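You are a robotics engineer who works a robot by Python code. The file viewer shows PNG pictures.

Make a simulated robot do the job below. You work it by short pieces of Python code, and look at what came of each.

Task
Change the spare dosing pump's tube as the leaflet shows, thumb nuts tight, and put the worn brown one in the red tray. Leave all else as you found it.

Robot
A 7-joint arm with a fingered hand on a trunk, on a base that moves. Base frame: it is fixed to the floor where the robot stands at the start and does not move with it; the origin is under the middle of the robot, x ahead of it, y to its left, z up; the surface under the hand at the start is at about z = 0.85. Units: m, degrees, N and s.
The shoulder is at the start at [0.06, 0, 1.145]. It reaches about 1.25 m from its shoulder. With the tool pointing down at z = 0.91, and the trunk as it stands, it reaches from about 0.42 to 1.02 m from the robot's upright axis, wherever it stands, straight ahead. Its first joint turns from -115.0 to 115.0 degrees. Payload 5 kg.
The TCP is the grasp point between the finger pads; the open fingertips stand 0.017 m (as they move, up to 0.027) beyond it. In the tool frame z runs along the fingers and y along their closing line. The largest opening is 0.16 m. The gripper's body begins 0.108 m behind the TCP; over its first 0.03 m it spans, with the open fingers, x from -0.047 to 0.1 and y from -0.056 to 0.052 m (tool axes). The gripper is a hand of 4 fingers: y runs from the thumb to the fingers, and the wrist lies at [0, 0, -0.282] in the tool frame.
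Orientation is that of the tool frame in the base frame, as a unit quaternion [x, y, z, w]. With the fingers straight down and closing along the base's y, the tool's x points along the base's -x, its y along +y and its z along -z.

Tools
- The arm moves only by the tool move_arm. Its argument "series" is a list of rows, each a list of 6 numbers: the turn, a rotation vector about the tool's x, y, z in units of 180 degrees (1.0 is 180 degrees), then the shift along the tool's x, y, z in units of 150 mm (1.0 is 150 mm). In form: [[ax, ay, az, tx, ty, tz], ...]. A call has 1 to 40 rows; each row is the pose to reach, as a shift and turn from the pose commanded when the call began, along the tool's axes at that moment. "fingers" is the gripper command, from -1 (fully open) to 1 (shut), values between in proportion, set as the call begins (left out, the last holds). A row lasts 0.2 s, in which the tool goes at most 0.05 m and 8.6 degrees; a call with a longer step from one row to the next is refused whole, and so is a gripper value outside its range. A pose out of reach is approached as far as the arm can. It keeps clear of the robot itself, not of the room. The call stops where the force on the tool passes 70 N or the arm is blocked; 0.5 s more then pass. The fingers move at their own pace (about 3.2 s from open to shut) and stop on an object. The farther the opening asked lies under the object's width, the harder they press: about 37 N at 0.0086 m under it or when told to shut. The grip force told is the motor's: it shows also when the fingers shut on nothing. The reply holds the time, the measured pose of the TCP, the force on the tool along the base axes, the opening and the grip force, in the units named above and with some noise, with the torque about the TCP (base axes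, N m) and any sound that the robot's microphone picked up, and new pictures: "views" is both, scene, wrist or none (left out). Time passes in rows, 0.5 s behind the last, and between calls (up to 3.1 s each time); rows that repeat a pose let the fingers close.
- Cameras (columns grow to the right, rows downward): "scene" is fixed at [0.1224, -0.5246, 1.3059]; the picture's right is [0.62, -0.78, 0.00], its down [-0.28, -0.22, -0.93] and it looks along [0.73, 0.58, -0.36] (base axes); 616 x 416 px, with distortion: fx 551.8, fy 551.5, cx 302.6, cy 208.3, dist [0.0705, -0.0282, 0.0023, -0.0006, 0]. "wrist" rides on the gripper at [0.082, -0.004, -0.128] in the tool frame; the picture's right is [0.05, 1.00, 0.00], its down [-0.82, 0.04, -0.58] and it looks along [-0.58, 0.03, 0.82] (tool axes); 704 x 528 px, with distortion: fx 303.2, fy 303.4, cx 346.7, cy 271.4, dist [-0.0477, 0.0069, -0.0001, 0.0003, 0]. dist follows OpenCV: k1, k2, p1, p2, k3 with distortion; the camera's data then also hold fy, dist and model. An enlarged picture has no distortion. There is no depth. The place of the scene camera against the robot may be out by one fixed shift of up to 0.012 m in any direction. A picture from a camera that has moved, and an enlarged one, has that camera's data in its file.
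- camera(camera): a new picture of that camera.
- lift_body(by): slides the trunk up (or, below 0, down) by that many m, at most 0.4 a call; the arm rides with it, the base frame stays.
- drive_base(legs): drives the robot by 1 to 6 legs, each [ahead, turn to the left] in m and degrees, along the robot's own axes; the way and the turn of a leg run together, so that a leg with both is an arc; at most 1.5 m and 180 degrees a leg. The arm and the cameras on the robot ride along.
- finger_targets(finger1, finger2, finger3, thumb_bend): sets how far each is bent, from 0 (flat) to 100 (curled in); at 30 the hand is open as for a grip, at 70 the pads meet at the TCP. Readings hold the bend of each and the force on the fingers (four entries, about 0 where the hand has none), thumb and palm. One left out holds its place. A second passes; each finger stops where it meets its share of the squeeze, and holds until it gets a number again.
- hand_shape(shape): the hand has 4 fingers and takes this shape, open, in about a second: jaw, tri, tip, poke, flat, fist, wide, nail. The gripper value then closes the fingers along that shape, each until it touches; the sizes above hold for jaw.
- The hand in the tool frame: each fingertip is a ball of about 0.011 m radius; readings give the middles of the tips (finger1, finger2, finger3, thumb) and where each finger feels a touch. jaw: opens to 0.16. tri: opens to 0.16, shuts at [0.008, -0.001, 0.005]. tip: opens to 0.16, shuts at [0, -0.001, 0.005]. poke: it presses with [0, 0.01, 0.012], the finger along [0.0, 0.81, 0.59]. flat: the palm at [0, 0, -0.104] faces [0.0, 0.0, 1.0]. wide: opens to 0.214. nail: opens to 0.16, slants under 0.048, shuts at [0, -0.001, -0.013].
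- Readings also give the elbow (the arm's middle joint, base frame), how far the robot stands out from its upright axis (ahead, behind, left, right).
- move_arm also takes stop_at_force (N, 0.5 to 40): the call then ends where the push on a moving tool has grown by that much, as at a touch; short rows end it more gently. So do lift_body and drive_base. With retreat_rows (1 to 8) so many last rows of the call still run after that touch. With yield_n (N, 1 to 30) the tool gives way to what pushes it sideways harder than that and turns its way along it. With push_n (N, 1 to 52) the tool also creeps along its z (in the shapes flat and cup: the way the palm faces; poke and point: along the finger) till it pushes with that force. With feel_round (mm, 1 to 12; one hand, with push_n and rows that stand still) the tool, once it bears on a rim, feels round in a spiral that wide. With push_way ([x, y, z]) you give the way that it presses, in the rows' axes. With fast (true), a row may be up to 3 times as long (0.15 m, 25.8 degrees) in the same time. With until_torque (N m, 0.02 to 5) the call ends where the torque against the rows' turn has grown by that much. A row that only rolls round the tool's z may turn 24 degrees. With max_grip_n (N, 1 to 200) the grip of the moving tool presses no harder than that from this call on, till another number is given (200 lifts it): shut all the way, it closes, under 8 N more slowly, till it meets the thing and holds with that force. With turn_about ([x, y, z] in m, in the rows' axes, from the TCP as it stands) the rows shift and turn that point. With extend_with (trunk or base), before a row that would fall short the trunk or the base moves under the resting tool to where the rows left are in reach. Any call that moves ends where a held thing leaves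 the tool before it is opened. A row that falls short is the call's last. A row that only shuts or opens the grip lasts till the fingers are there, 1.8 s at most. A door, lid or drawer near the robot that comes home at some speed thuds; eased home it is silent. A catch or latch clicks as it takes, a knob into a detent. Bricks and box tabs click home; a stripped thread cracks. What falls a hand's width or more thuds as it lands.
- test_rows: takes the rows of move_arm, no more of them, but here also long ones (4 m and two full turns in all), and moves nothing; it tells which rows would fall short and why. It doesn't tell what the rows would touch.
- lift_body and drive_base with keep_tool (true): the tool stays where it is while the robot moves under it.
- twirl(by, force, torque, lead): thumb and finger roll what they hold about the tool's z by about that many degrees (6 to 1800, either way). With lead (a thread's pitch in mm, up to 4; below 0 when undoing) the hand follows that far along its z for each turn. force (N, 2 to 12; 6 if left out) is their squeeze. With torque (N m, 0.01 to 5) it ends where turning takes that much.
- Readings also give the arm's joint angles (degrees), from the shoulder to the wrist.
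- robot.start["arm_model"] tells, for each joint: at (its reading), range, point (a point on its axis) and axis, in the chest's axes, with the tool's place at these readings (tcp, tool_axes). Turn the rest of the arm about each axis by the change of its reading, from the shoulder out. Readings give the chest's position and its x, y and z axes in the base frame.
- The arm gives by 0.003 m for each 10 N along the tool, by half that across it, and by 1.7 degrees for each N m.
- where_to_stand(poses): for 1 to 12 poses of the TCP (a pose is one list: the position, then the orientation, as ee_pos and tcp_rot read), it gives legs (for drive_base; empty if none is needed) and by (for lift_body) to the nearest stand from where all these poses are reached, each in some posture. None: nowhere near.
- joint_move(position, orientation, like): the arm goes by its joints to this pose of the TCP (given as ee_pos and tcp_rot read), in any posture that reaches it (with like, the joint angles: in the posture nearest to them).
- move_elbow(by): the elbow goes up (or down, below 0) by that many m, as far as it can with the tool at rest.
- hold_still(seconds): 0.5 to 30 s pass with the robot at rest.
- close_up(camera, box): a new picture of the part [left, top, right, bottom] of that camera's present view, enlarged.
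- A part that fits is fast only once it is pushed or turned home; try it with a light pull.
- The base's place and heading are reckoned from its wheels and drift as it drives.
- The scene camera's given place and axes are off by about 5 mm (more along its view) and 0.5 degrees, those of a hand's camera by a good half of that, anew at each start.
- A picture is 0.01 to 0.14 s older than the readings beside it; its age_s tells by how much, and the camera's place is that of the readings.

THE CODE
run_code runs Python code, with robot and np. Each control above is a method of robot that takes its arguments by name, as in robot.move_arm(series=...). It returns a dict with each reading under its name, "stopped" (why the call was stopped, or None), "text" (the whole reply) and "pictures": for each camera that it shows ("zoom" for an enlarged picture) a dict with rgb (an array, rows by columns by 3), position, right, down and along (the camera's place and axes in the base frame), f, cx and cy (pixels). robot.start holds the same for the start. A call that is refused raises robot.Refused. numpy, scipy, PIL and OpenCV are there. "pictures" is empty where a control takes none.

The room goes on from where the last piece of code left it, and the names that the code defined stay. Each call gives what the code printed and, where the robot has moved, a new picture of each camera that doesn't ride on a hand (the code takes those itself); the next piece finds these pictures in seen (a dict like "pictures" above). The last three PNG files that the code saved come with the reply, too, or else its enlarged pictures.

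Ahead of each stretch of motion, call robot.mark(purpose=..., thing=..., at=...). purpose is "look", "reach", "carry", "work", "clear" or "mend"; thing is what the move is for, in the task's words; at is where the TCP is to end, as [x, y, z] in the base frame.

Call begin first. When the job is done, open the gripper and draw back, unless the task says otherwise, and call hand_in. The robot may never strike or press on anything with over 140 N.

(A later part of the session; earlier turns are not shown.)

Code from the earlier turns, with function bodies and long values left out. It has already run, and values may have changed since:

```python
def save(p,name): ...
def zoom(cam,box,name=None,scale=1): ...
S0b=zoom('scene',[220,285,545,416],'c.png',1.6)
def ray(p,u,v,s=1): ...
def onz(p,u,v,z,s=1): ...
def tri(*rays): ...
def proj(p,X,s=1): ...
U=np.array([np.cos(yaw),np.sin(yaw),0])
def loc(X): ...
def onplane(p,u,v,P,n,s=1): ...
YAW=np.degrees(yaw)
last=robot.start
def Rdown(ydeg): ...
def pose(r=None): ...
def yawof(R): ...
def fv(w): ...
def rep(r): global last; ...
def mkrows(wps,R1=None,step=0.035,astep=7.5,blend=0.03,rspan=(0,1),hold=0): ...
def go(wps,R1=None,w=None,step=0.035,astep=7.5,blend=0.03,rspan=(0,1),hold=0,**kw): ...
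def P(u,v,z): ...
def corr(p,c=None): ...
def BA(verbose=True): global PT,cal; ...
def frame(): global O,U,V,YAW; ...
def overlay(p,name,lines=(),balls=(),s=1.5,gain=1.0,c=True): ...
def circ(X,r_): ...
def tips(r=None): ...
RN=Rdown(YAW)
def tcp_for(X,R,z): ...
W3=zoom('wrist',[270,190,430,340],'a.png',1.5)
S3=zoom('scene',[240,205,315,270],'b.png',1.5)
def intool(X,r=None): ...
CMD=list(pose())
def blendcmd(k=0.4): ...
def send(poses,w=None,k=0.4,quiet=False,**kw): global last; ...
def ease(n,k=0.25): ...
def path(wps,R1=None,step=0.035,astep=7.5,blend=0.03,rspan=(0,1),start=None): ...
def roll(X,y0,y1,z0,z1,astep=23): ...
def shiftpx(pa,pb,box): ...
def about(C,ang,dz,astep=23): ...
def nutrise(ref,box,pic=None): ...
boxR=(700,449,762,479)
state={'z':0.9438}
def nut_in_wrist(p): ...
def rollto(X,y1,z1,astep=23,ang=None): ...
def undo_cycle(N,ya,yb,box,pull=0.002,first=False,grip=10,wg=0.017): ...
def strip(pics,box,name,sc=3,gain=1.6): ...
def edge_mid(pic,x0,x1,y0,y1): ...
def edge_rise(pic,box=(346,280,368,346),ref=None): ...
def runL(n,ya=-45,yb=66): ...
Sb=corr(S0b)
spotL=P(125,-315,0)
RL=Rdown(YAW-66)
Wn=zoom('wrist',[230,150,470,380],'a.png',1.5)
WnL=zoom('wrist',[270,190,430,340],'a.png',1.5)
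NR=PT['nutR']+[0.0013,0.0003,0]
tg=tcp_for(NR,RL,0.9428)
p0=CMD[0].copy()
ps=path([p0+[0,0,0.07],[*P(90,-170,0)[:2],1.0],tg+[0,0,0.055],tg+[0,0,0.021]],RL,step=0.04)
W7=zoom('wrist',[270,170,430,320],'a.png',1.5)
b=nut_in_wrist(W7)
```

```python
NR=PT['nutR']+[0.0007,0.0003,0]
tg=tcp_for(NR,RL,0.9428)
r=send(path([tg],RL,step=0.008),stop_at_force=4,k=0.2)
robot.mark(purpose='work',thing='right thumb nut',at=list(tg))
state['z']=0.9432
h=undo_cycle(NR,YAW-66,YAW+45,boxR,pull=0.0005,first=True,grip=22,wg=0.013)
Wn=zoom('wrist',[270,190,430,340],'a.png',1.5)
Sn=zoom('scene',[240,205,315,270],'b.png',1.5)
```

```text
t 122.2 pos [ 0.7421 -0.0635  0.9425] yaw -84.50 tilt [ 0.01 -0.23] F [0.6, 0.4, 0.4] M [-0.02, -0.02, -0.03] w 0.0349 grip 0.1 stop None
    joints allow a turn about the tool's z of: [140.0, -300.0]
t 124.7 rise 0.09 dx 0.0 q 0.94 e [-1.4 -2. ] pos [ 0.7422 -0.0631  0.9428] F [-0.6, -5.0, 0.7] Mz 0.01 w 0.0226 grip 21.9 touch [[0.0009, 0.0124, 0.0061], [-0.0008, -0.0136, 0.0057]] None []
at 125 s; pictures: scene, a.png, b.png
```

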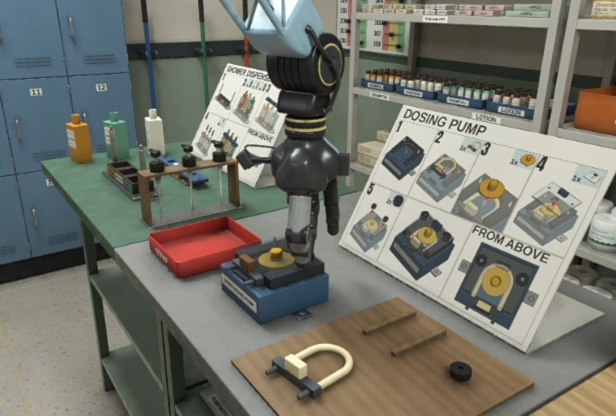

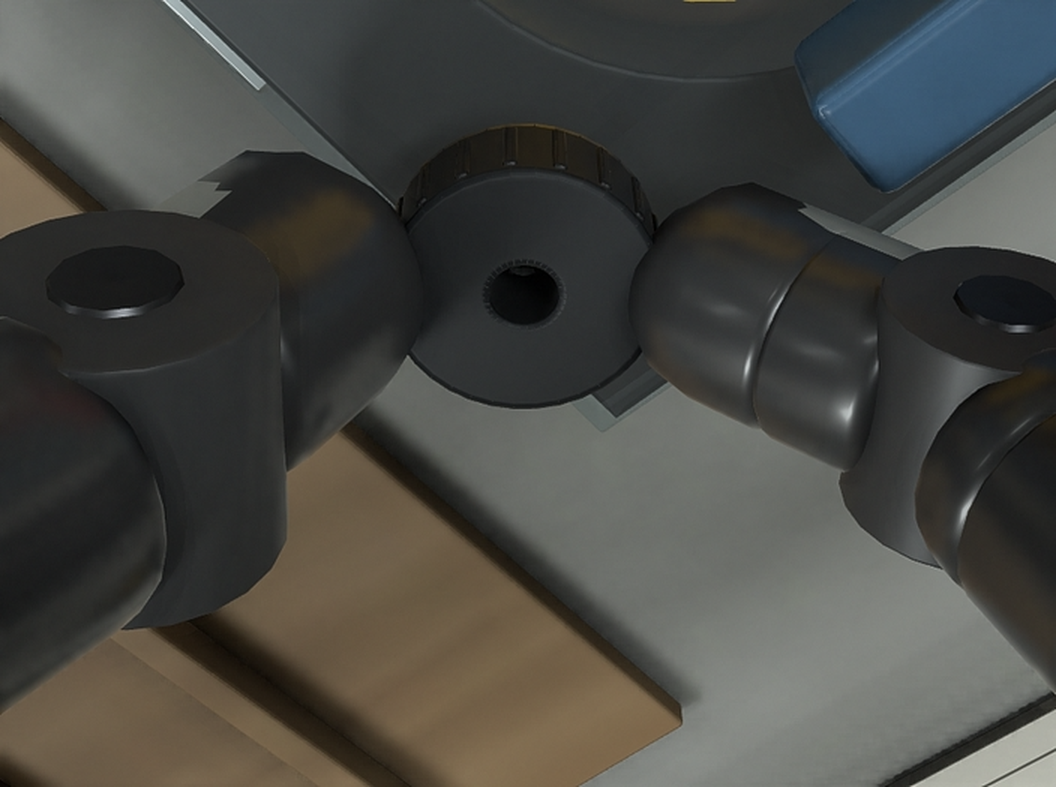

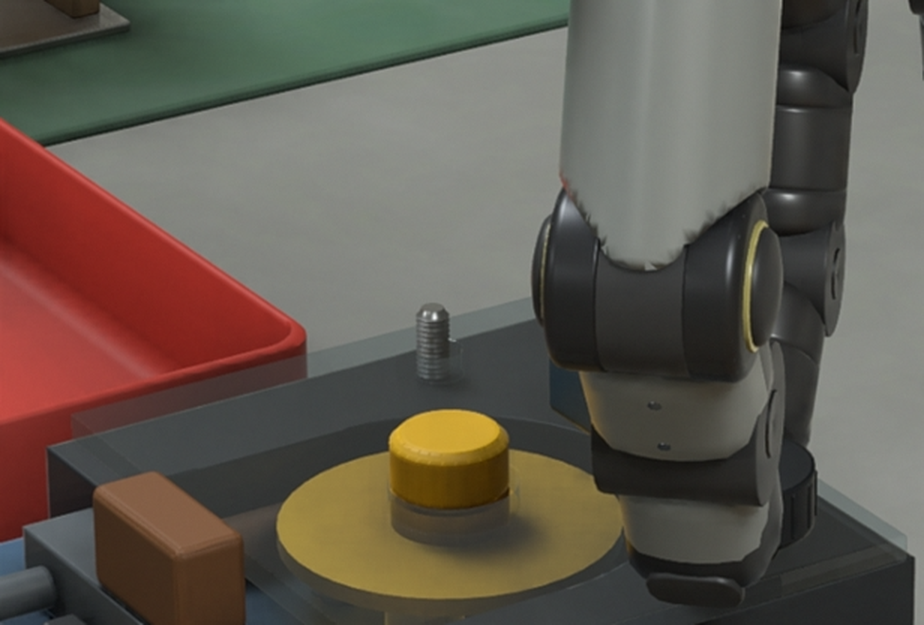

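```python
NR=NR+[0.0006,-0.0004,0]
endsR=[]
prev=0; 
for i in range(16):
    pull=0.003 if prev>3.0 else 0.0008
    h=undo_cycle(NR,YAW-66,YAW+45,boxR,pull=pull)
    endsR.append(zoom('scene',[240,205,315,270]))
    er=edge_rise(endsR[-1],box=(800,470,826,545)); print('    edge',np.round(er,2))
    if last['stopped'] or h[0]-prev<0.1: print('no rise / stop'); break
    prev=h[0]
    if pull>0.002 and (er[0]-h[0]>1.2 or np.linalg.norm(last['contact_force'])<1.5): break
strip([S3]+endsR[-4:],(745,400,840,600),'a.png')
```

```text
t 130.4 rise 0.37 dx -0.5 q 0.95 e [-1. -2.] pos [ 0.7423 -0.0616  0.945 ] F [-3.0, -1.8, 0.4] Mz -0.01 w 0.0233 grip 10.0 touch [[-0.002, 0.0119, 0.0064], [-0.0011, -0.0151, 0.0056]] None []
    edge [0.19 0.   0.98]
t 135.7 rise 0.65 dx -0.5 q 0.94 e [-1.6 -1.7] pos [ 0.742  -0.0622  0.9448] F [-2.9, -3.2, -0.4] Mz -0.03 w 0.0236 grip 9.9 touch [[-0.0001, 0.0121, 0.0064], [0.0001, -0.0143, 0.0063]] None []
    edge [0.09 0.   0.95]
t 140.9 rise 0.93 dx 0.0 q 0.95 e [-0.7 -2.7] pos [ 0.742  -0.0621  0.9468] F [-2.9, -1.1, -0.4] Mz -0.02 w 0.0228 grip 9.9 touch [[0.0007, 0.0135, 0.0063], [-0.0014, -0.0143, 0.0066]] None []
    edge [0.09 0.   0.95]
t 146.2 rise 1.31 dx -0.5 q 0.93 e [-0.4 -0.5] pos [ 0.741  -0.0624  0.9454] F [-2.8, -3.6, 0.3] Mz -0.07 w 0.0213 grip 10.2 touch [[-0.0008, 0.0121, 0.0068], [0.0012, -0.0141, 0.0068]] None []
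    edge [ 0.19 -0.5   0.94]
t 152.0 rise 1.59 dx 0.0 q 0.95 e [ 0.2 -0.3] pos [ 0.7412 -0.0622  0.9451] F [-2.0, -3.4, -0.1] Mz -0.04 w 0.0222 grip 9.7 touch [[-0.0003, 0.0125, 0.0059], [-0.0002, -0.0139, 0.0063]] None []
    edge [0.09 0.   0.96]
t 157.3 rise 1.96 dx 0.0 q 0.94 e [ 0.1 -0.4] pos [ 0.7422 -0.0624  0.9465] F [-2.1, -0.9, -0.1] Mz -0.05 w 0.0238 grip 9.7 touch [[0.0, 0.0125, 0.0077], [-0.0011, -0.0137, 0.0069]] None []
    edge [0.09 0.   0.94]
t 162.4 rise 2.24 dx 0.0 q 0.94 e [ 0.4 -0.3] pos [ 0.7431 -0.0611  0.9457] F [-0.5, -2.4, 0.4] Mz -0.04 w 0.0233 grip 10.0 touch [[-0.0013, 0.0124, 0.0061], [0.001, -0.0139, 0.0061]] None []
    edge [0.09 0.   0.94]
t 167.7 rise 2.62 dx 0.0 q 0.94 e [-0.6 -0.8] pos [ 0.7424 -0.0612  0.9478] F [-1.0, -3.0, -0.8] Mz 0.0 w 0.0204 grip 10.0 touch [[0.0001, 0.0116, 0.0062], [-0.0012, -0.0145, 0.0055]] None []
    edge [ 0.09 -0.5   0.94]
t 172.8 rise 2.90 dx -0.5 q 0.94 e [-0.3 -0.6] pos [ 0.7417 -0.0623  0.9457] F [-1.8, -2.0, -0.2] Mz -0.05 w 0.0235 grip 10.4 touch [[-0.0005, 0.0128, 0.0057], [-0.0013, -0.014, 0.0056]] None []
    edge [0.09 0.   0.94]
t 178.0 rise 3.18 dx -0.5 q 0.94 e [-0.8 -0.5] pos [ 0.7416 -0.0624  0.946 ] F [-1.0, -2.0, 0.5] Mz -0.01 w 0.0222 grip 10.3 touch [[0.0, 0.0124, 0.0059], [0.0012, -0.014, 0.007]] None []
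    edge [ 0.19 -0.5   0.94]
t 183.6 rise 3.55 dx 0.0 q 0.94 e [-0.4 -0.5] pos [ 0.7423 -0.0608  0.9491] F [0.3, -4.3, -3.9] Mz -0.02 w 0.0206 grip 10.0 touch [[0.0019, 0.0131, 0.0065], [-0.001, -0.0144, 0.0072]] None []
    edge [0.09 0.   0.94]
t 189.7 rise 3.83 dx 0.0 q 0.93 e [-0. -0.] pos [ 0.7413 -0.0616  0.9497] F [-1.0, -1.5, -2.2] Mz 0.01 w 0.0215 grip 10.4 touch [[-0.0009, 0.0123, 0.0077], [0.0009, -0.0141, 0.0081]] None []
    edge [0.09 0.   0.95]
t 195.7 rise 4.11 dx 0.0 q 0.93 e [ 1.1 -1.8] pos [ 0.7419 -0.0609  0.9513] F [-0.4, 0.7, 1.0] Mz 0.01 w 0.0218 grip 10.0 touch [[-0.0001, 0.0128, 0.006], [-0.0005, -0.0128, 0.0058]] None []
    edge [  1.59 -12.     0.9 ]
at 196 s; pictures: scene, a.png
```

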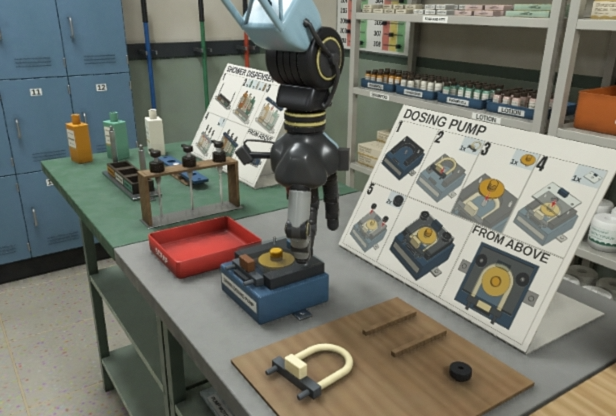

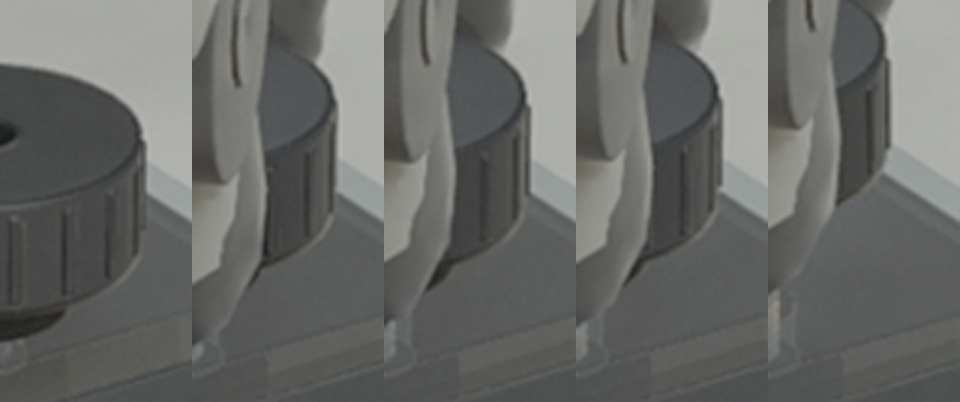

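```python
spotR=P(-35,-315,0); spotR[2]=0.8760
robot.mark(purpose='carry',thing='right thumb nut',at=list(spotR))
p0=CMD[0].copy()
ps=path([p0+[0,0,0.012]],step=0.006)
ps+=path([p0+[0,0,0.045],[*P(10,-220,0)[:2],0.985],spotR+[0,0,0.06],spotR+[0,0,0.010]],RN,step=0.04,rspan=(0.03,0.9),start=ps[-1])
r=send(ps)
r=send(path([spotR-[0,0,0.003]],RN,step=0.003),stop_at_force=2.5)
print(last['finger forces'])
Sn=zoom('scene',[320,340,440,416],'c.png',1.5)
Wn=zoom('wrist',[230,150,470,380],'a.png',1.5)
```

```text
t 199.8 pos [ 0.5575 -0.2847  0.8879] yaw -18.14 tilt [-0.03 -0.16] F [0.3, 1.6, 0.2] M [-0.03, 0.02, -0.03] w 0.0218 grip 10.0 stop None
    touch: [-, [0.0003, 0.0134, 0.0062], -, [-0.0004, -0.0137, 0.006]] | joints allow a turn about the tool's z of: [240.0, -220.0]
t 201.7 pos [ 0.5578 -0.286   0.8783] yaw -18.14 tilt [-0.03 -0.16] F [0.9, -0.1, 1.7] M [-0.02, 0.02, -0.02] w 0.0218 grip 10.2 stop stopped in row 7: the force on the tool changed by as much as was asked; the commanded pose now lies on the row's line, as far along as the tool got
    touch: [-, [0.0001, 0.013, 0.0062], -, [0.0006, -0.0132, 0.0056]] | joints allow a turn about the tool's z of: [240.0, -220.0] | stopped in row 7: the force on the tool changed by as much as was asked; the commanded pose now lies on the row's line, as far along as the tool got
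[0.0, 9.0, 0.0, 0.1, 9.3, 0.0]
at 202 s; pictures: scene, c.png, a.png
```

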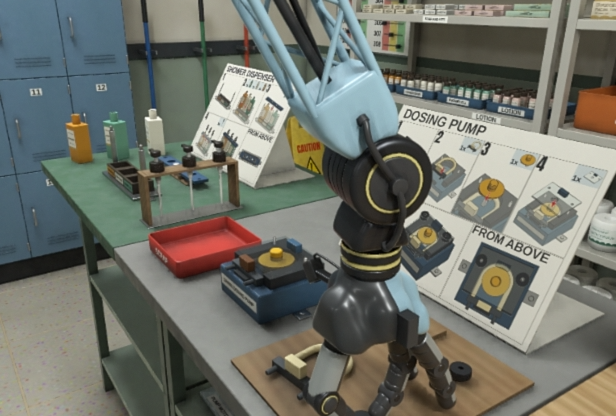

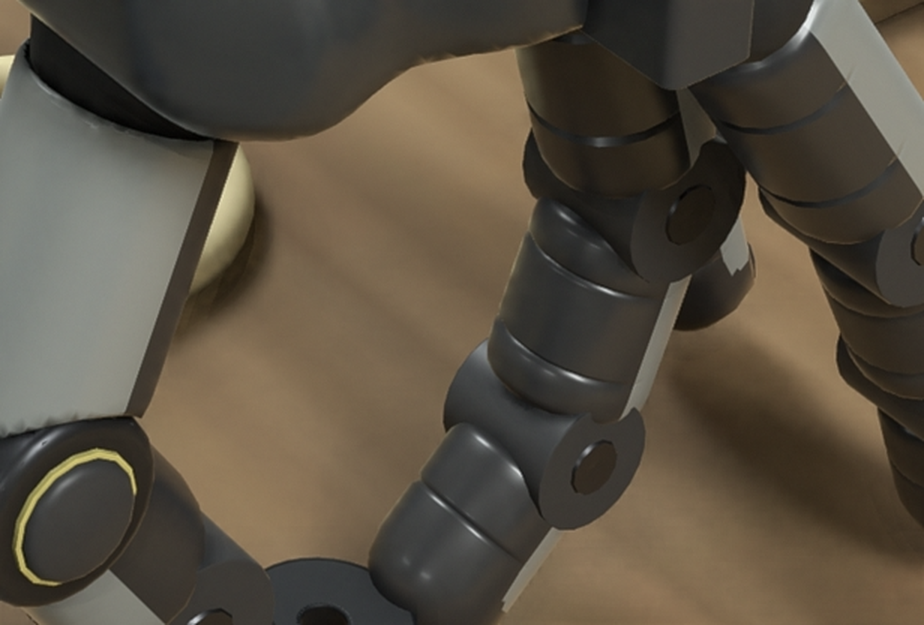

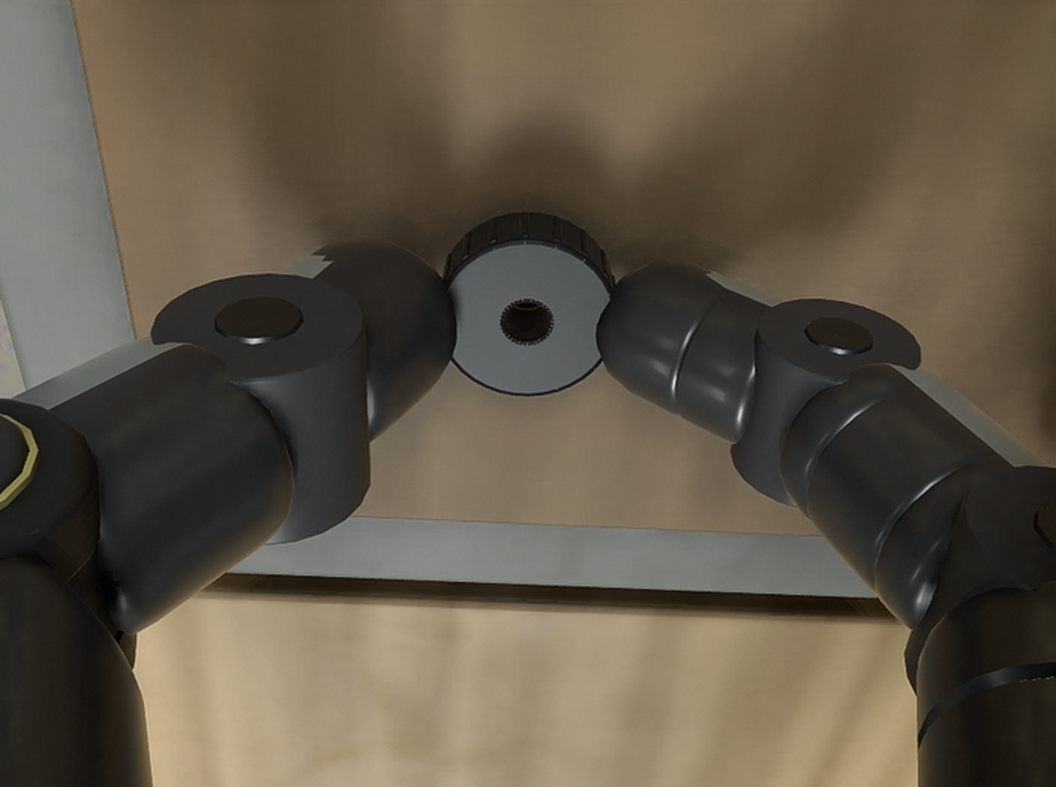

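```python
robot.mark(purpose='clear',thing='right thumb nut',at=list(CMD[0]+[0,0,0.04]))
r=send([tuple(CMD)],w=0.036)
WnR=zoom('wrist',[270,190,430,340],'a.png',1.5); WnR['tool']=pose(); poseR=pose()
S8=zoom('scene',[240,205,315,270],'b.png',1.5)
print(nut_in_wrist(WnR),nut_in_wrist(WnL))
# handle from S7 / S5 and wrist W5
W3c=corr(W3)
for z in (0.940,0.941,0.942):
    print(z,[loc(onz(W3c,*q,z,1.5)).round(1) for q in ((536,562),(650,562),(630,750),(523,748))],[loc(onz(corr(S3),*q,z,1.5)).round(1) for q in ((543,333),(600,318),(695,377),(637,393))])
```

```text
t 203.4 pos [ 0.5564 -0.2859  0.8771] yaw -18.14 tilt [-0.03 -0.16] F [0.4, 0.3, 0.1] M [0.05, 0.02, -0.03] w 0.0359 grip 0.0 stop None
    mean force: [-0.07, -0.03, 0.64] | joints allow a turn about the tool's z of: [240.0, -220.0]
(np.float64(526.5), np.float64(282.75), np.float64(81.0)) (np.float64(529.5), np.float64(288.75), np.float64(78.0))
0.94 [array([70.9, 14.1, 18.8]), array([83. , 14.8, 18.8]), array([ 83.6, -13.8,  18.8]), array([ 71.1, -14.3,  18.8])] [array([72.1, 14.9, 18.8]), array([83.4, 14.8, 18.8]), array([ 83.4, -14.1,  18.8]), array([ 72.1, -14. ,  18.8])]
0.941 [array([70.8, 14.9, 19.8]), array([82.8, 15.6, 19.8]), array([ 83.4, -12.8,  19.8]), array([ 71.1, -13.2,  19.8])] [array([71. , 13. , 19.8]), array([82.2, 12.9, 19.8]), array([ 82.2, -15.9,  19.8]), array([ 70.9, -15.9,  19.8])]
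0.942 [array([70.8, 15.7, 20.8]), array([82.7, 16.4, 20.8]), array([ 83.3, -11.7,  20.8]), array([ 71. , -12.1,  20.8])] [array([69.8, 11.1, 20.8]), array([81. , 11. , 20.8]), array([ 81. , -17.7,  20.8]), array([ 69.7, -17.7,  20.8])]
at 203 s; pictures: scene, a.png, b.png
```

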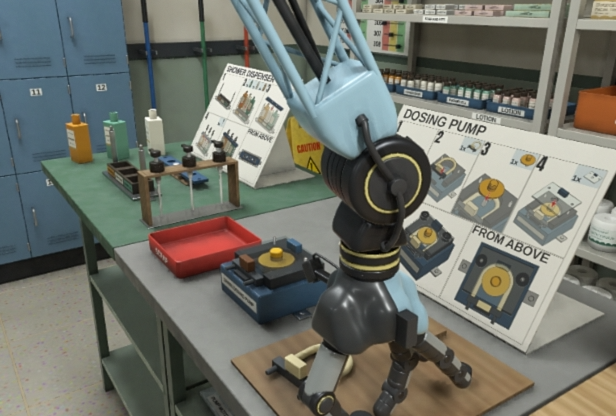

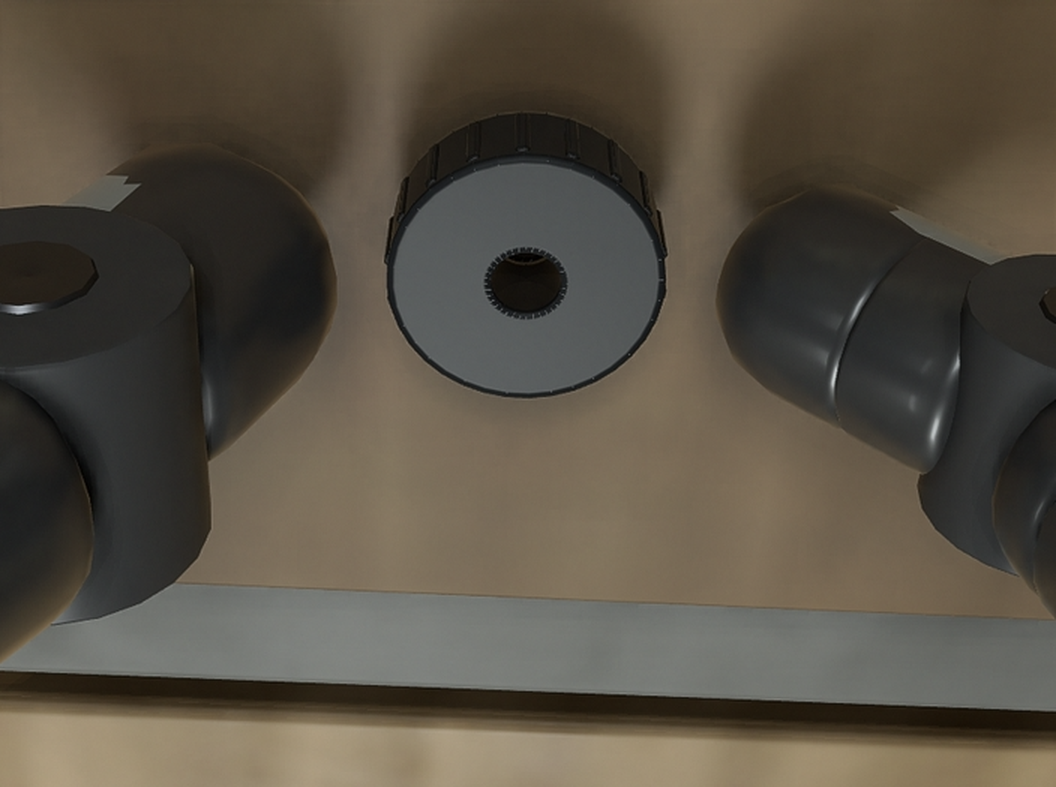

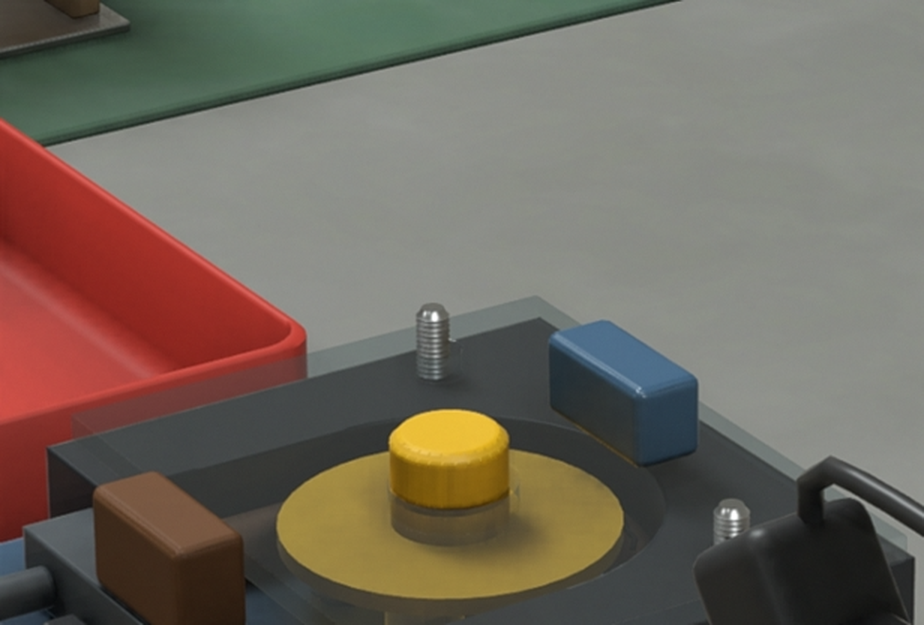

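```python
RV=Rdown(YAW+90)
HB=P(78,0,18.9)+[0.0007,0.0002,0]
tg=tcp_for(HB,RV,0.9420)
robot.mark(purpose='reach',thing='pump cover',at=list(tg))
p0=CMD[0].copy()
ps=path([p0+[0,0,0.075],[*P(20,-180,0)[:2],1.0],tg+[0,0,0.06],tg+[0,0,0.024]],RV,step=0.04,rspan=(0.15,0.92))
r=send(ps,w=0.037)
W9=zoom('wrist',[240,130,460,330],'a.png',1.5); W9['tool']=pose()
S9=zoom('scene',[235,215,325,295],'b.png',1.5)
```

```text
t 208.0 pos [ 0.7649 -0.0198  0.965 ] yaw 71.81 tilt [-0.1   0.13] F [-0.6, 0.1, 0.0] M [-0.01, -0.03, 0.0] w 0.0359 grip 0.2 stop None
    joints allow a turn about the tool's z of: [290.0, -140.0]
at 208 s; pictures: scene, a.png, b.png
```

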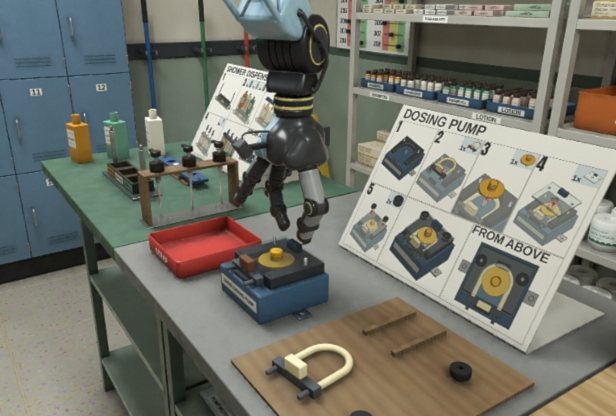

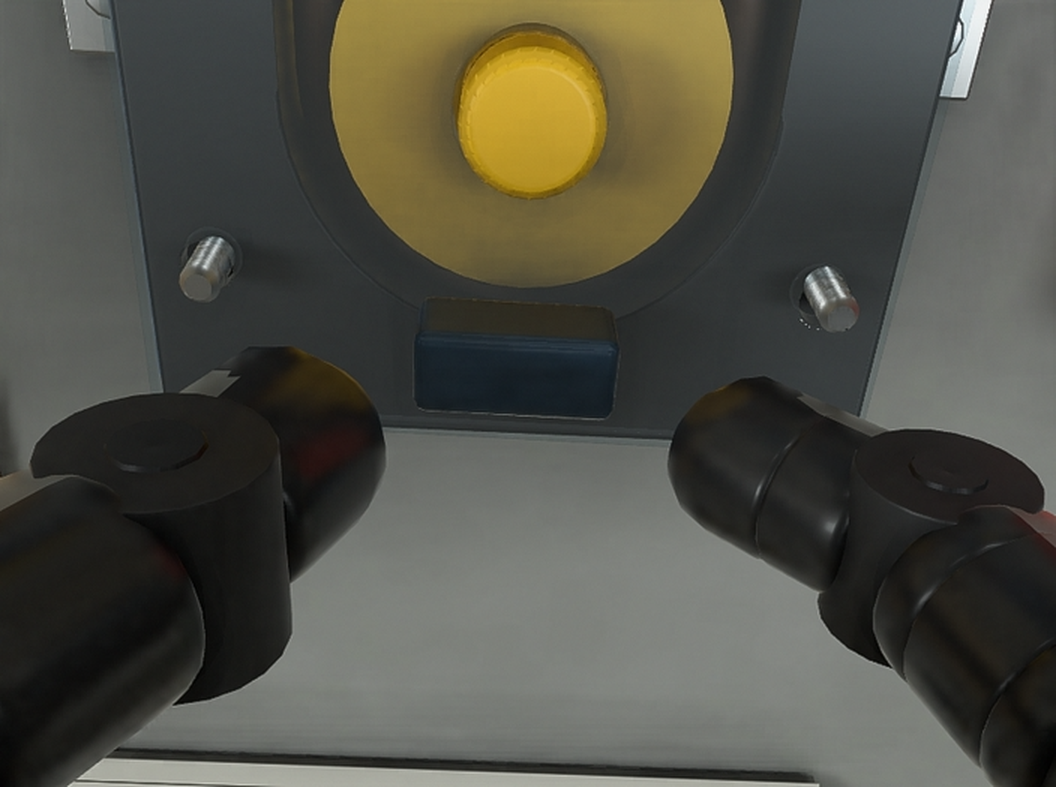

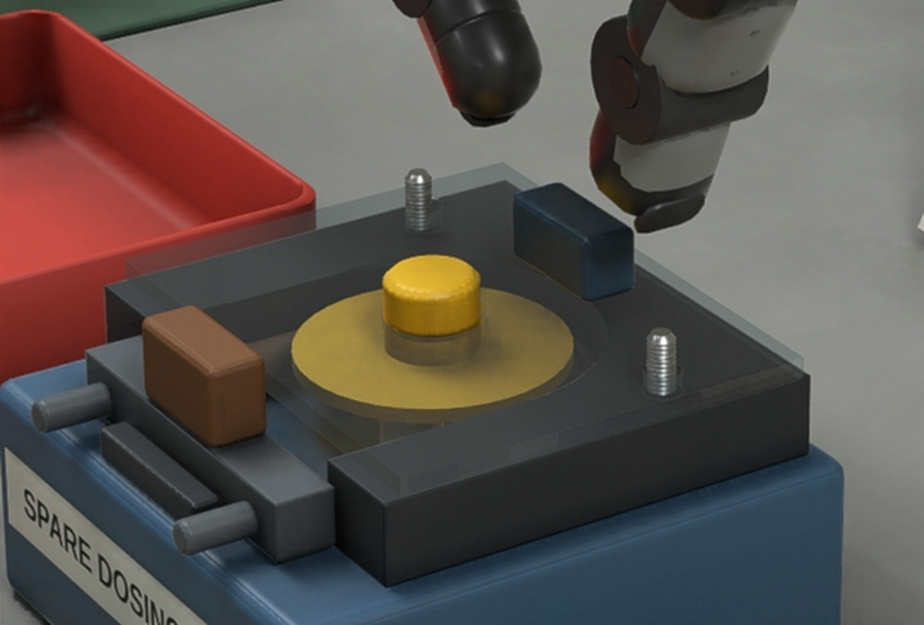

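```python
W9c=corr(W9)
cs=[onz(W9c,*q,0.9401,1.5) for q in ((415,338),(619,345),(613,418),(415,409))]
print([loc(c).round(1) for c in cs], intool(np.mean(cs,0)))
print('knob',loc(onz(W9c,532,127,0.9343,1.5)),'studs',loc(onz(W9c,198,287,0.9345,1.5)),loc(onz(W9c,842,318,0.9345,1.5)))
print('studs scene',[loc(onplane(corr(S9),*q,P(69,0,0),U,1.5)) for q in ((417,171),(660,331))])
print('TCP',loc(pose()[0]),'CMD',loc(CMD[0]))
# held nut in tool frame by the present calibration
for p,b in ((WnL,(529.5,288.5)),(WnR,(526.5,282.7))):
    q=corr(p); pp,RR=p['tool']; X=onplane(q,*b,pp+RR.apply([0,0,0.002]),RR.apply([0,0,1]),1.5); print(RR.inv().apply(X-pp)*1000)
```

```text
[array([ 73.3, -15.7,  18.9]), array([73. , 12.8, 18.9]), array([84.5, 13. , 18.9]), array([ 84.4, -15.7,  18.9])] [ 0.8978 -3.3029 24.8967]
knob [45.5701 -0.9032 13.0835] studs [ 69.66   -46.501   13.2835] [69.8179 44.7502 13.2835]
studs scene [array([69.    , 46.2866, 13.0152]), array([ 69.    , -45.7407,  12.4056])]
TCP [79.7513  1.8746 43.7835] CMD [79.0622  1.5948 44.3835]
[ 0.7811 -2.5216  2.    ]
[ 2.1685 -3.2917  2.    ]
at 208 s; pictures: none, as the robot has not moved
```

```python
tg=CMD[0].copy(); tg[2]=0.9420
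r=send(path([tg],RV,step=0.008),stop_at_force=3,k=0.2)
r=send([tuple(CMD)],w=0.010,max_grip_n=28,k=0.0)
print(last['finger forces'],last['fingertips'])
coverGrip=(CMD[0].copy(),CMD[1]); coverGripMeas=pose()
WC0=zoom('wrist',[220,90,480,340],'a.png',1.5); WC0['tool']=pose()
SC0=zoom('scene',[235,215,335,295],'b.png',1.5)
```

```text
t 209.9 pos [ 0.7652 -0.0194  0.9415] yaw 71.81 tilt [-0.1   0.13] F [0.5, -0.1, -0.4] M [0.01, 0.02, 0.03] w 0.0359 grip 0.1 stop stopped in row 4: the force on the tool changed by as much as was asked; the commanded pose now lies on the row's line, as far along as the tool got
    joints allow a turn about the tool's z of: [290.0, -140.0] | stopped in row 4: the force on the tool changed by as much as was asked; the commanded pose now lies on the row's line, as far along as the tool got
t 211.2 pos [ 0.7651 -0.0197  0.9412] yaw 71.81 tilt [0.02 0.11] F [-1.2, -1.3, 0.8] M [-0.03, 0.02, 0.01] w 0.0243 grip 28.6 stop None
    mean force: [-0.12, -0.87, 0.44] | touch: [-, [0.001, 0.0149, 0.0063], -, [-0.0001, -0.0158, 0.0048]] | joints allow a turn about the tool's z of: [290.0, -140.0]
[0.0, 26.1, 0.0, 0.0, 28.9, 0.0] [[0.0308, 0.1122, -0.0046], [0.0004, 0.0224, 0.0058], [-0.0294, 0.1119, -0.0044], [0.0001, -0.0239, 0.0038]]
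at 211 s; pictures: scene, a.png, b.png
```

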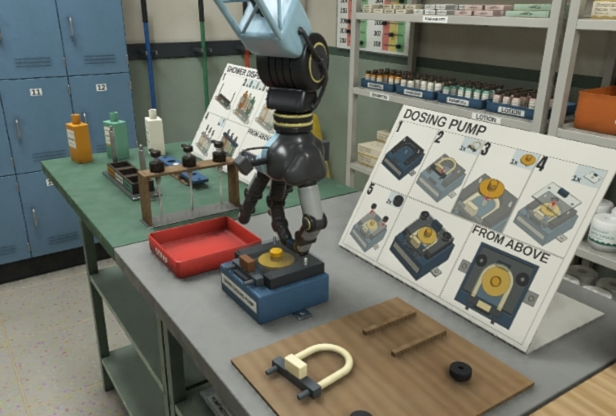

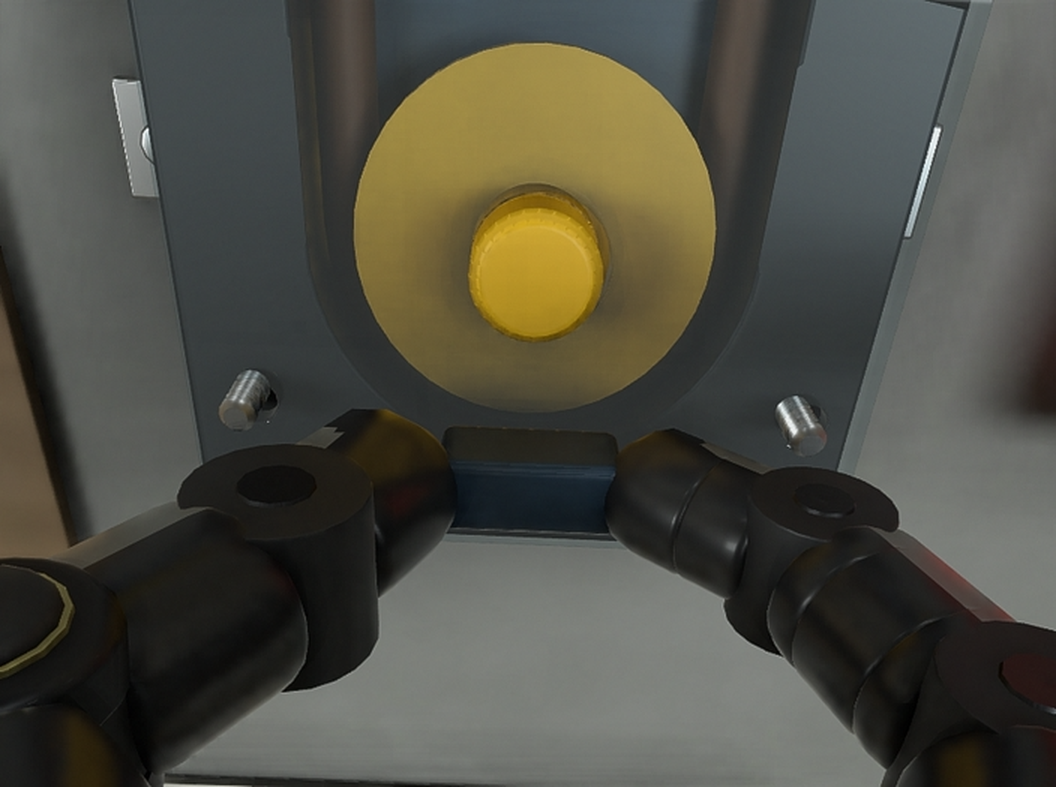

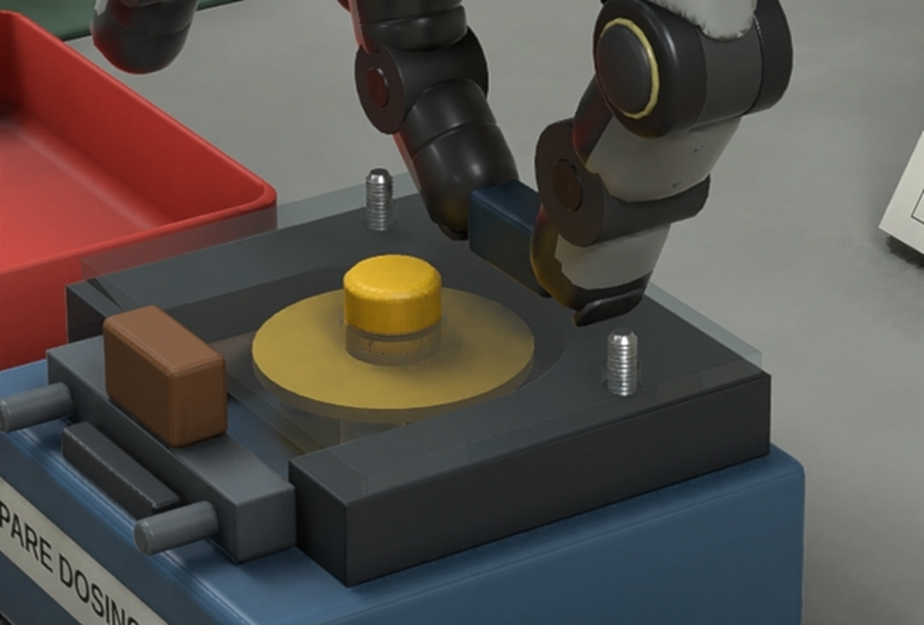

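```python
railC=P(130,-203,0)
spotC=P(130+28,-203,0); spotC[2]=0.8665+(0.9415-0.9212)
robot.mark(purpose='carry',thing='pump cover',at=list(spotC))
r=send(path([CMD[0]+[0,0,0.032]],RV,step=0.006),stop_at_force=10,k=0.0)
WC1=zoom('wrist',[220,90,480,340],'a.png',1.5); WC1['tool']=pose()
SC1=zoom('scene',[235,195,335,285],'b.png',1.5)
```

```text
t 213.4 pos [ 0.7642 -0.0204  0.9745] yaw 71.81 tilt [0.04 0.23] F [0.5, 0.2, 0.0] M [0.01, -0.02, 0.01] w 0.0243 grip 27.8 stop None
    touch: [-, [-0.0007, 0.0153, 0.0052], -, [-0.0003, -0.0167, 0.0048]] | joints allow a turn about the tool's z of: [290.0, -140.0]
at 213 s; pictures: scene, a.png, b.png
```

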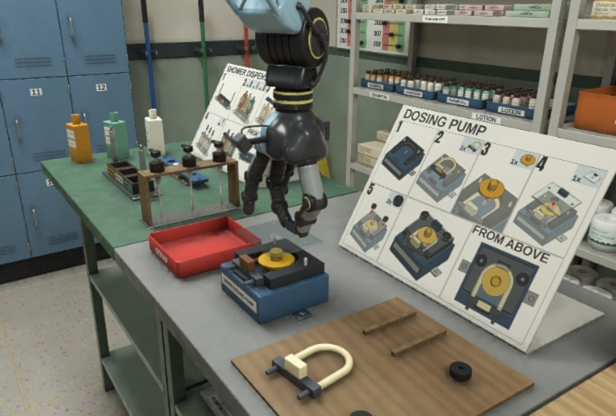

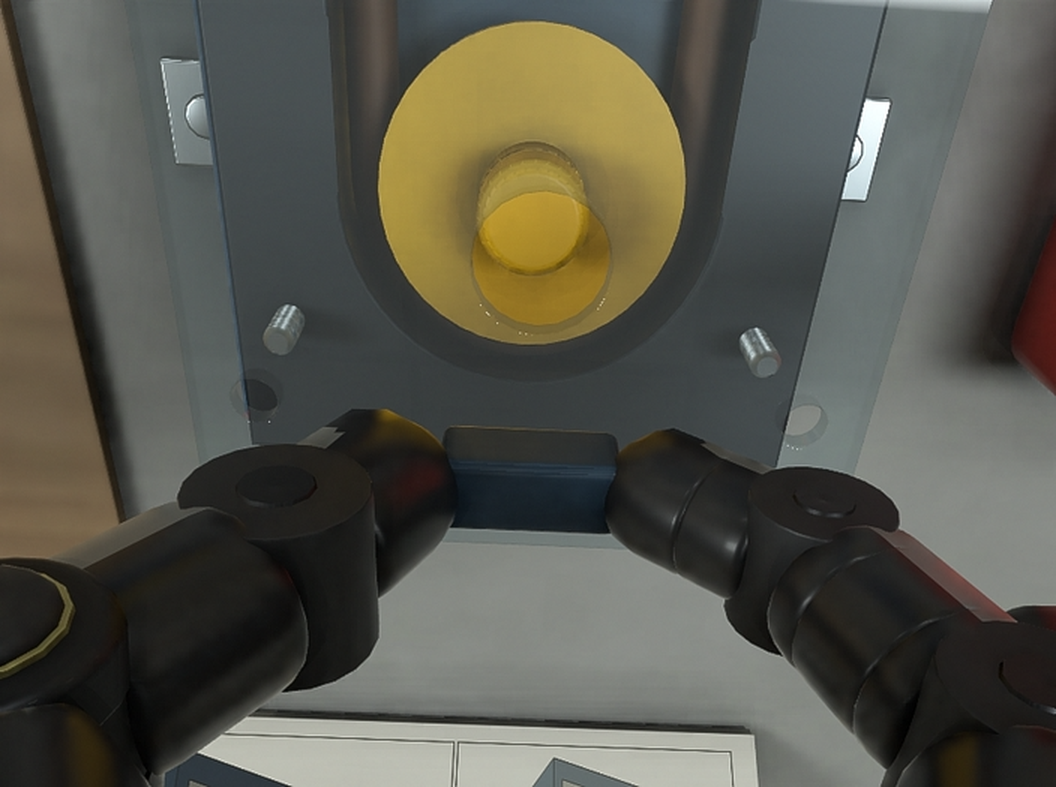

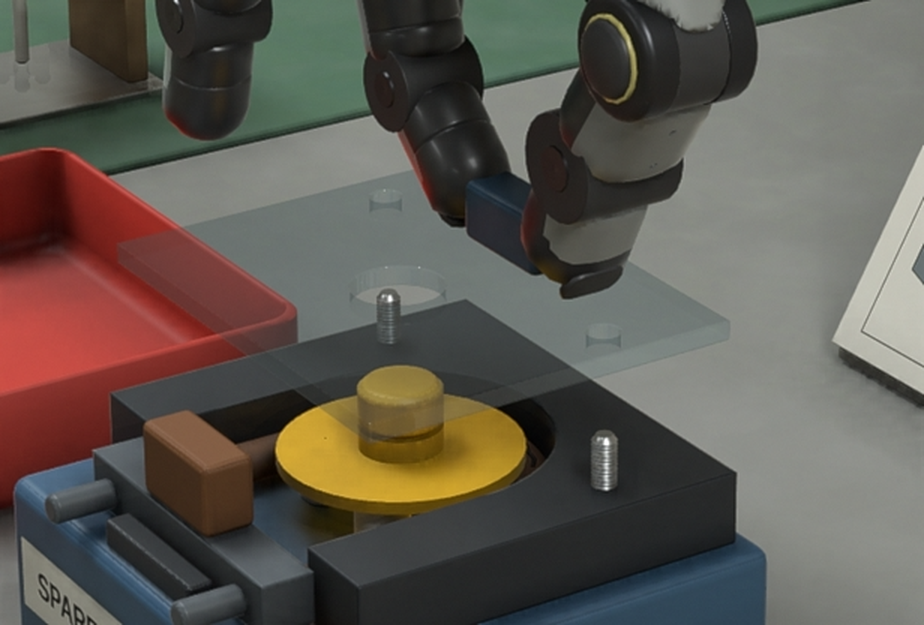

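```python
p0=CMD[0].copy()
ps=path([[*P(150,-70,0)[:2],0.985],[*spotC[:2],0.965],spotC+[0,0,0.010]],RV,step=0.03,blend=0.05)
r=send(ps)
r=send(path([spotC-[0,0,0.004]],RV,step=0.003),stop_at_force=2.5)
Sn=zoom('scene',[340,270,470,375],'b.png',1.5)
WC2=zoom('wrist',[220,90,480,340],'a.png',1.5); WC2['tool']=pose()
```

```text
t 216.2 pos [ 0.7748 -0.2382  0.8983] yaw 71.94 tilt [ 0.08 -0.24] F [0.2, -0.3, -1.5] M [0.01, -0.04, 0.02] w 0.0243 grip 28.1 stop None
    touch: [-, [-0.0002, 0.0148, 0.0062], -, [0.0006, -0.0157, 0.0047]] | joints allow a turn about the tool's z of: [300.0, -120.0]
t 218.0 pos [ 0.7749 -0.2392  0.8874] yaw 71.94 tilt [ 0.19 -0.26] F [0.6, 0.6, 1.0] M [0.0, -0.02, -0.04] w 0.0243 grip 27.8 stop stopped in row 7: the force on the tool changed by as much as was asked; the commanded pose now lies on the row's line, as far along as the tool got
    touch: [-, [0.0001, 0.015, 0.0062], -, [-0.0005, -0.0159, 0.0047]] | joints allow a turn about the tool's z of: [300.0, -120.0] | stopped in row 7: the force on the tool changed by as much as was asked; the commanded pose now lies on the row's line, as far along as the tool got
at 218 s; pictures: scene, b.png, a.png
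```

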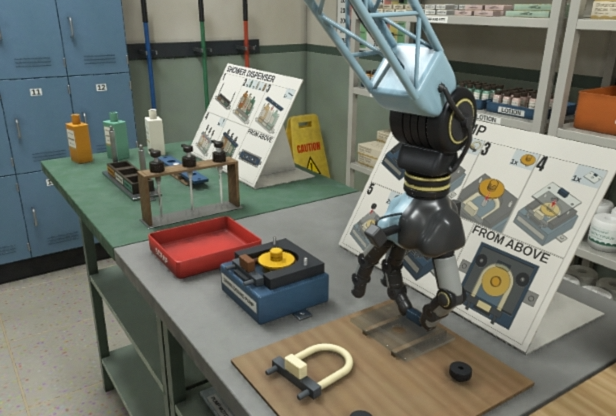

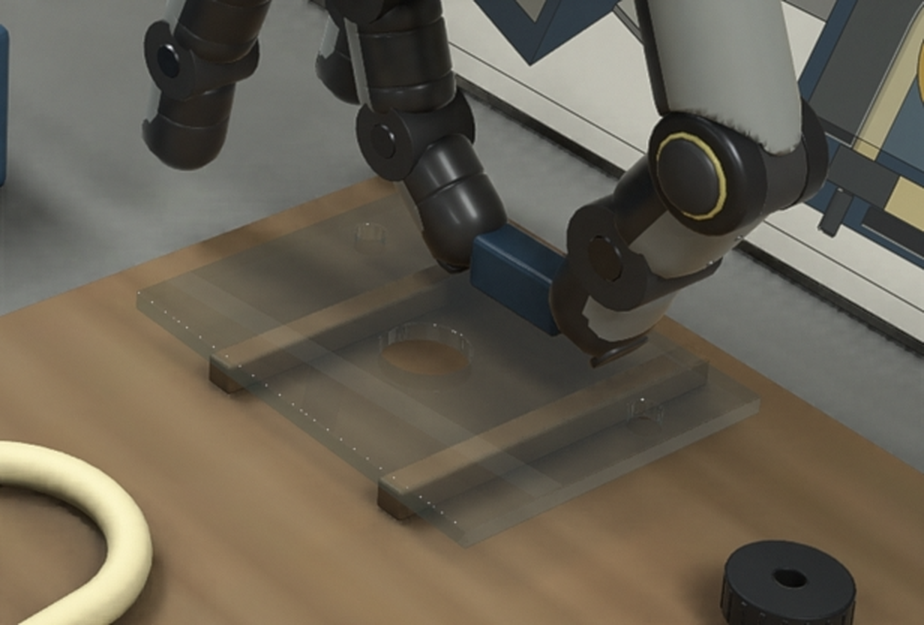

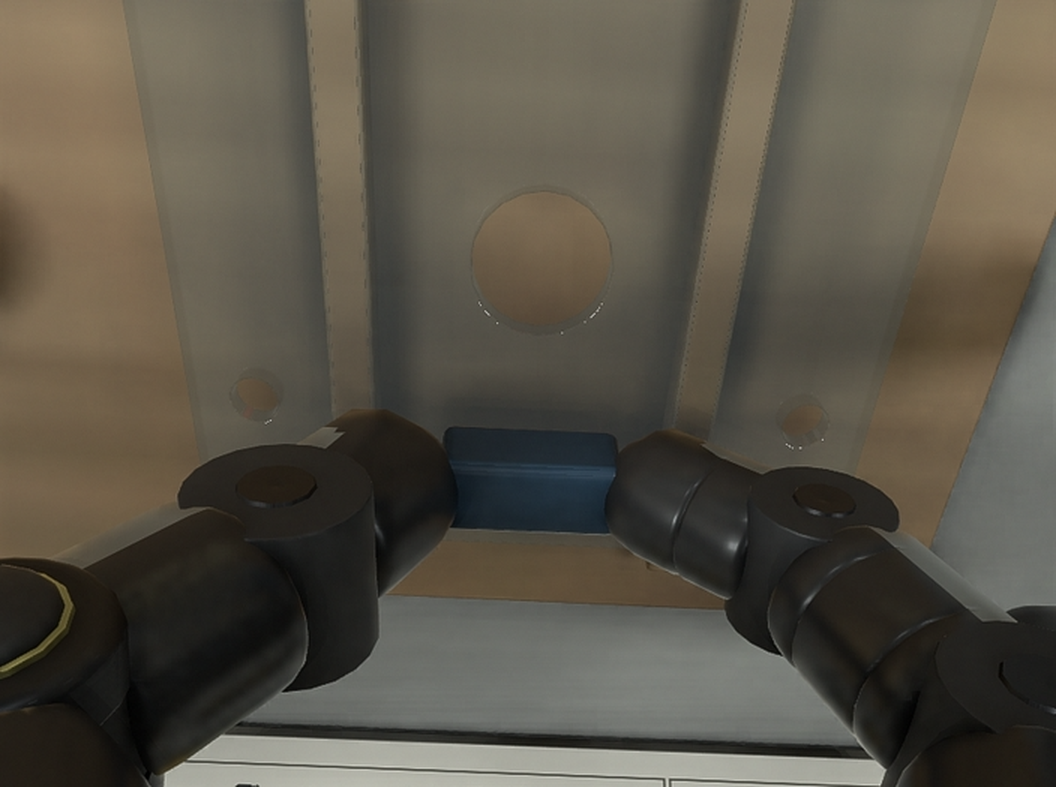

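```python
coverRest=(CMD[0].copy(),CMD[1]); 
robot.mark(purpose='clear',thing='pump cover',at=list(CMD[0]+[0,0,0.05]))
r=send([tuple(CMD)],w=0.036,k=0.0)
KN=P(44.6,0.3,13.1)+[0.0007,0.0002,0]
tg=tcp_for(KN,RV,0.9355)
robot.mark(purpose='reach',thing='rotor',at=list(tg))
p0=CMD[0].copy()
ps=path([p0+[0,0,0.085],[*P(90,-70,0)[:2],0.99],tg+[0,0,0.05],tg+[0,0,0.024]],RV,step=0.035)
r=send(ps)
W10=zoom('wrist',[240,130,460,330],'a.png',1.5); W10['tool']=pose()
S10=zoom('scene',[235,215,325,295],'b.png',1.5)
```

```text
t 219.5 pos [ 0.7748 -0.2392  0.8875] yaw 71.94 tilt [ 0.19 -0.26] F [0.1, -0.4, 0.4] M [0.02, -0.02, 0.03] w 0.0398 grip 0.1 stop None
    mean force: [-0.17, 0.18, 1.55] | touch: [-, [0.0032, 0.0274, 0.0183], -, -] | joints allow a turn about the tool's z of: [300.0, -120.0]
t 222.5 pos [ 0.734  -0.0096  0.9615] yaw 71.70 tilt [0.02 0.11] F [-0.5, 0.4, 0.2] M [0.03, 0.02, -0.01] w 0.0357 grip 0.0 stop None
    joints allow a turn about the tool's z of: [290.0, -150.0]
at 223 s; pictures: scene, a.png, b.png
```

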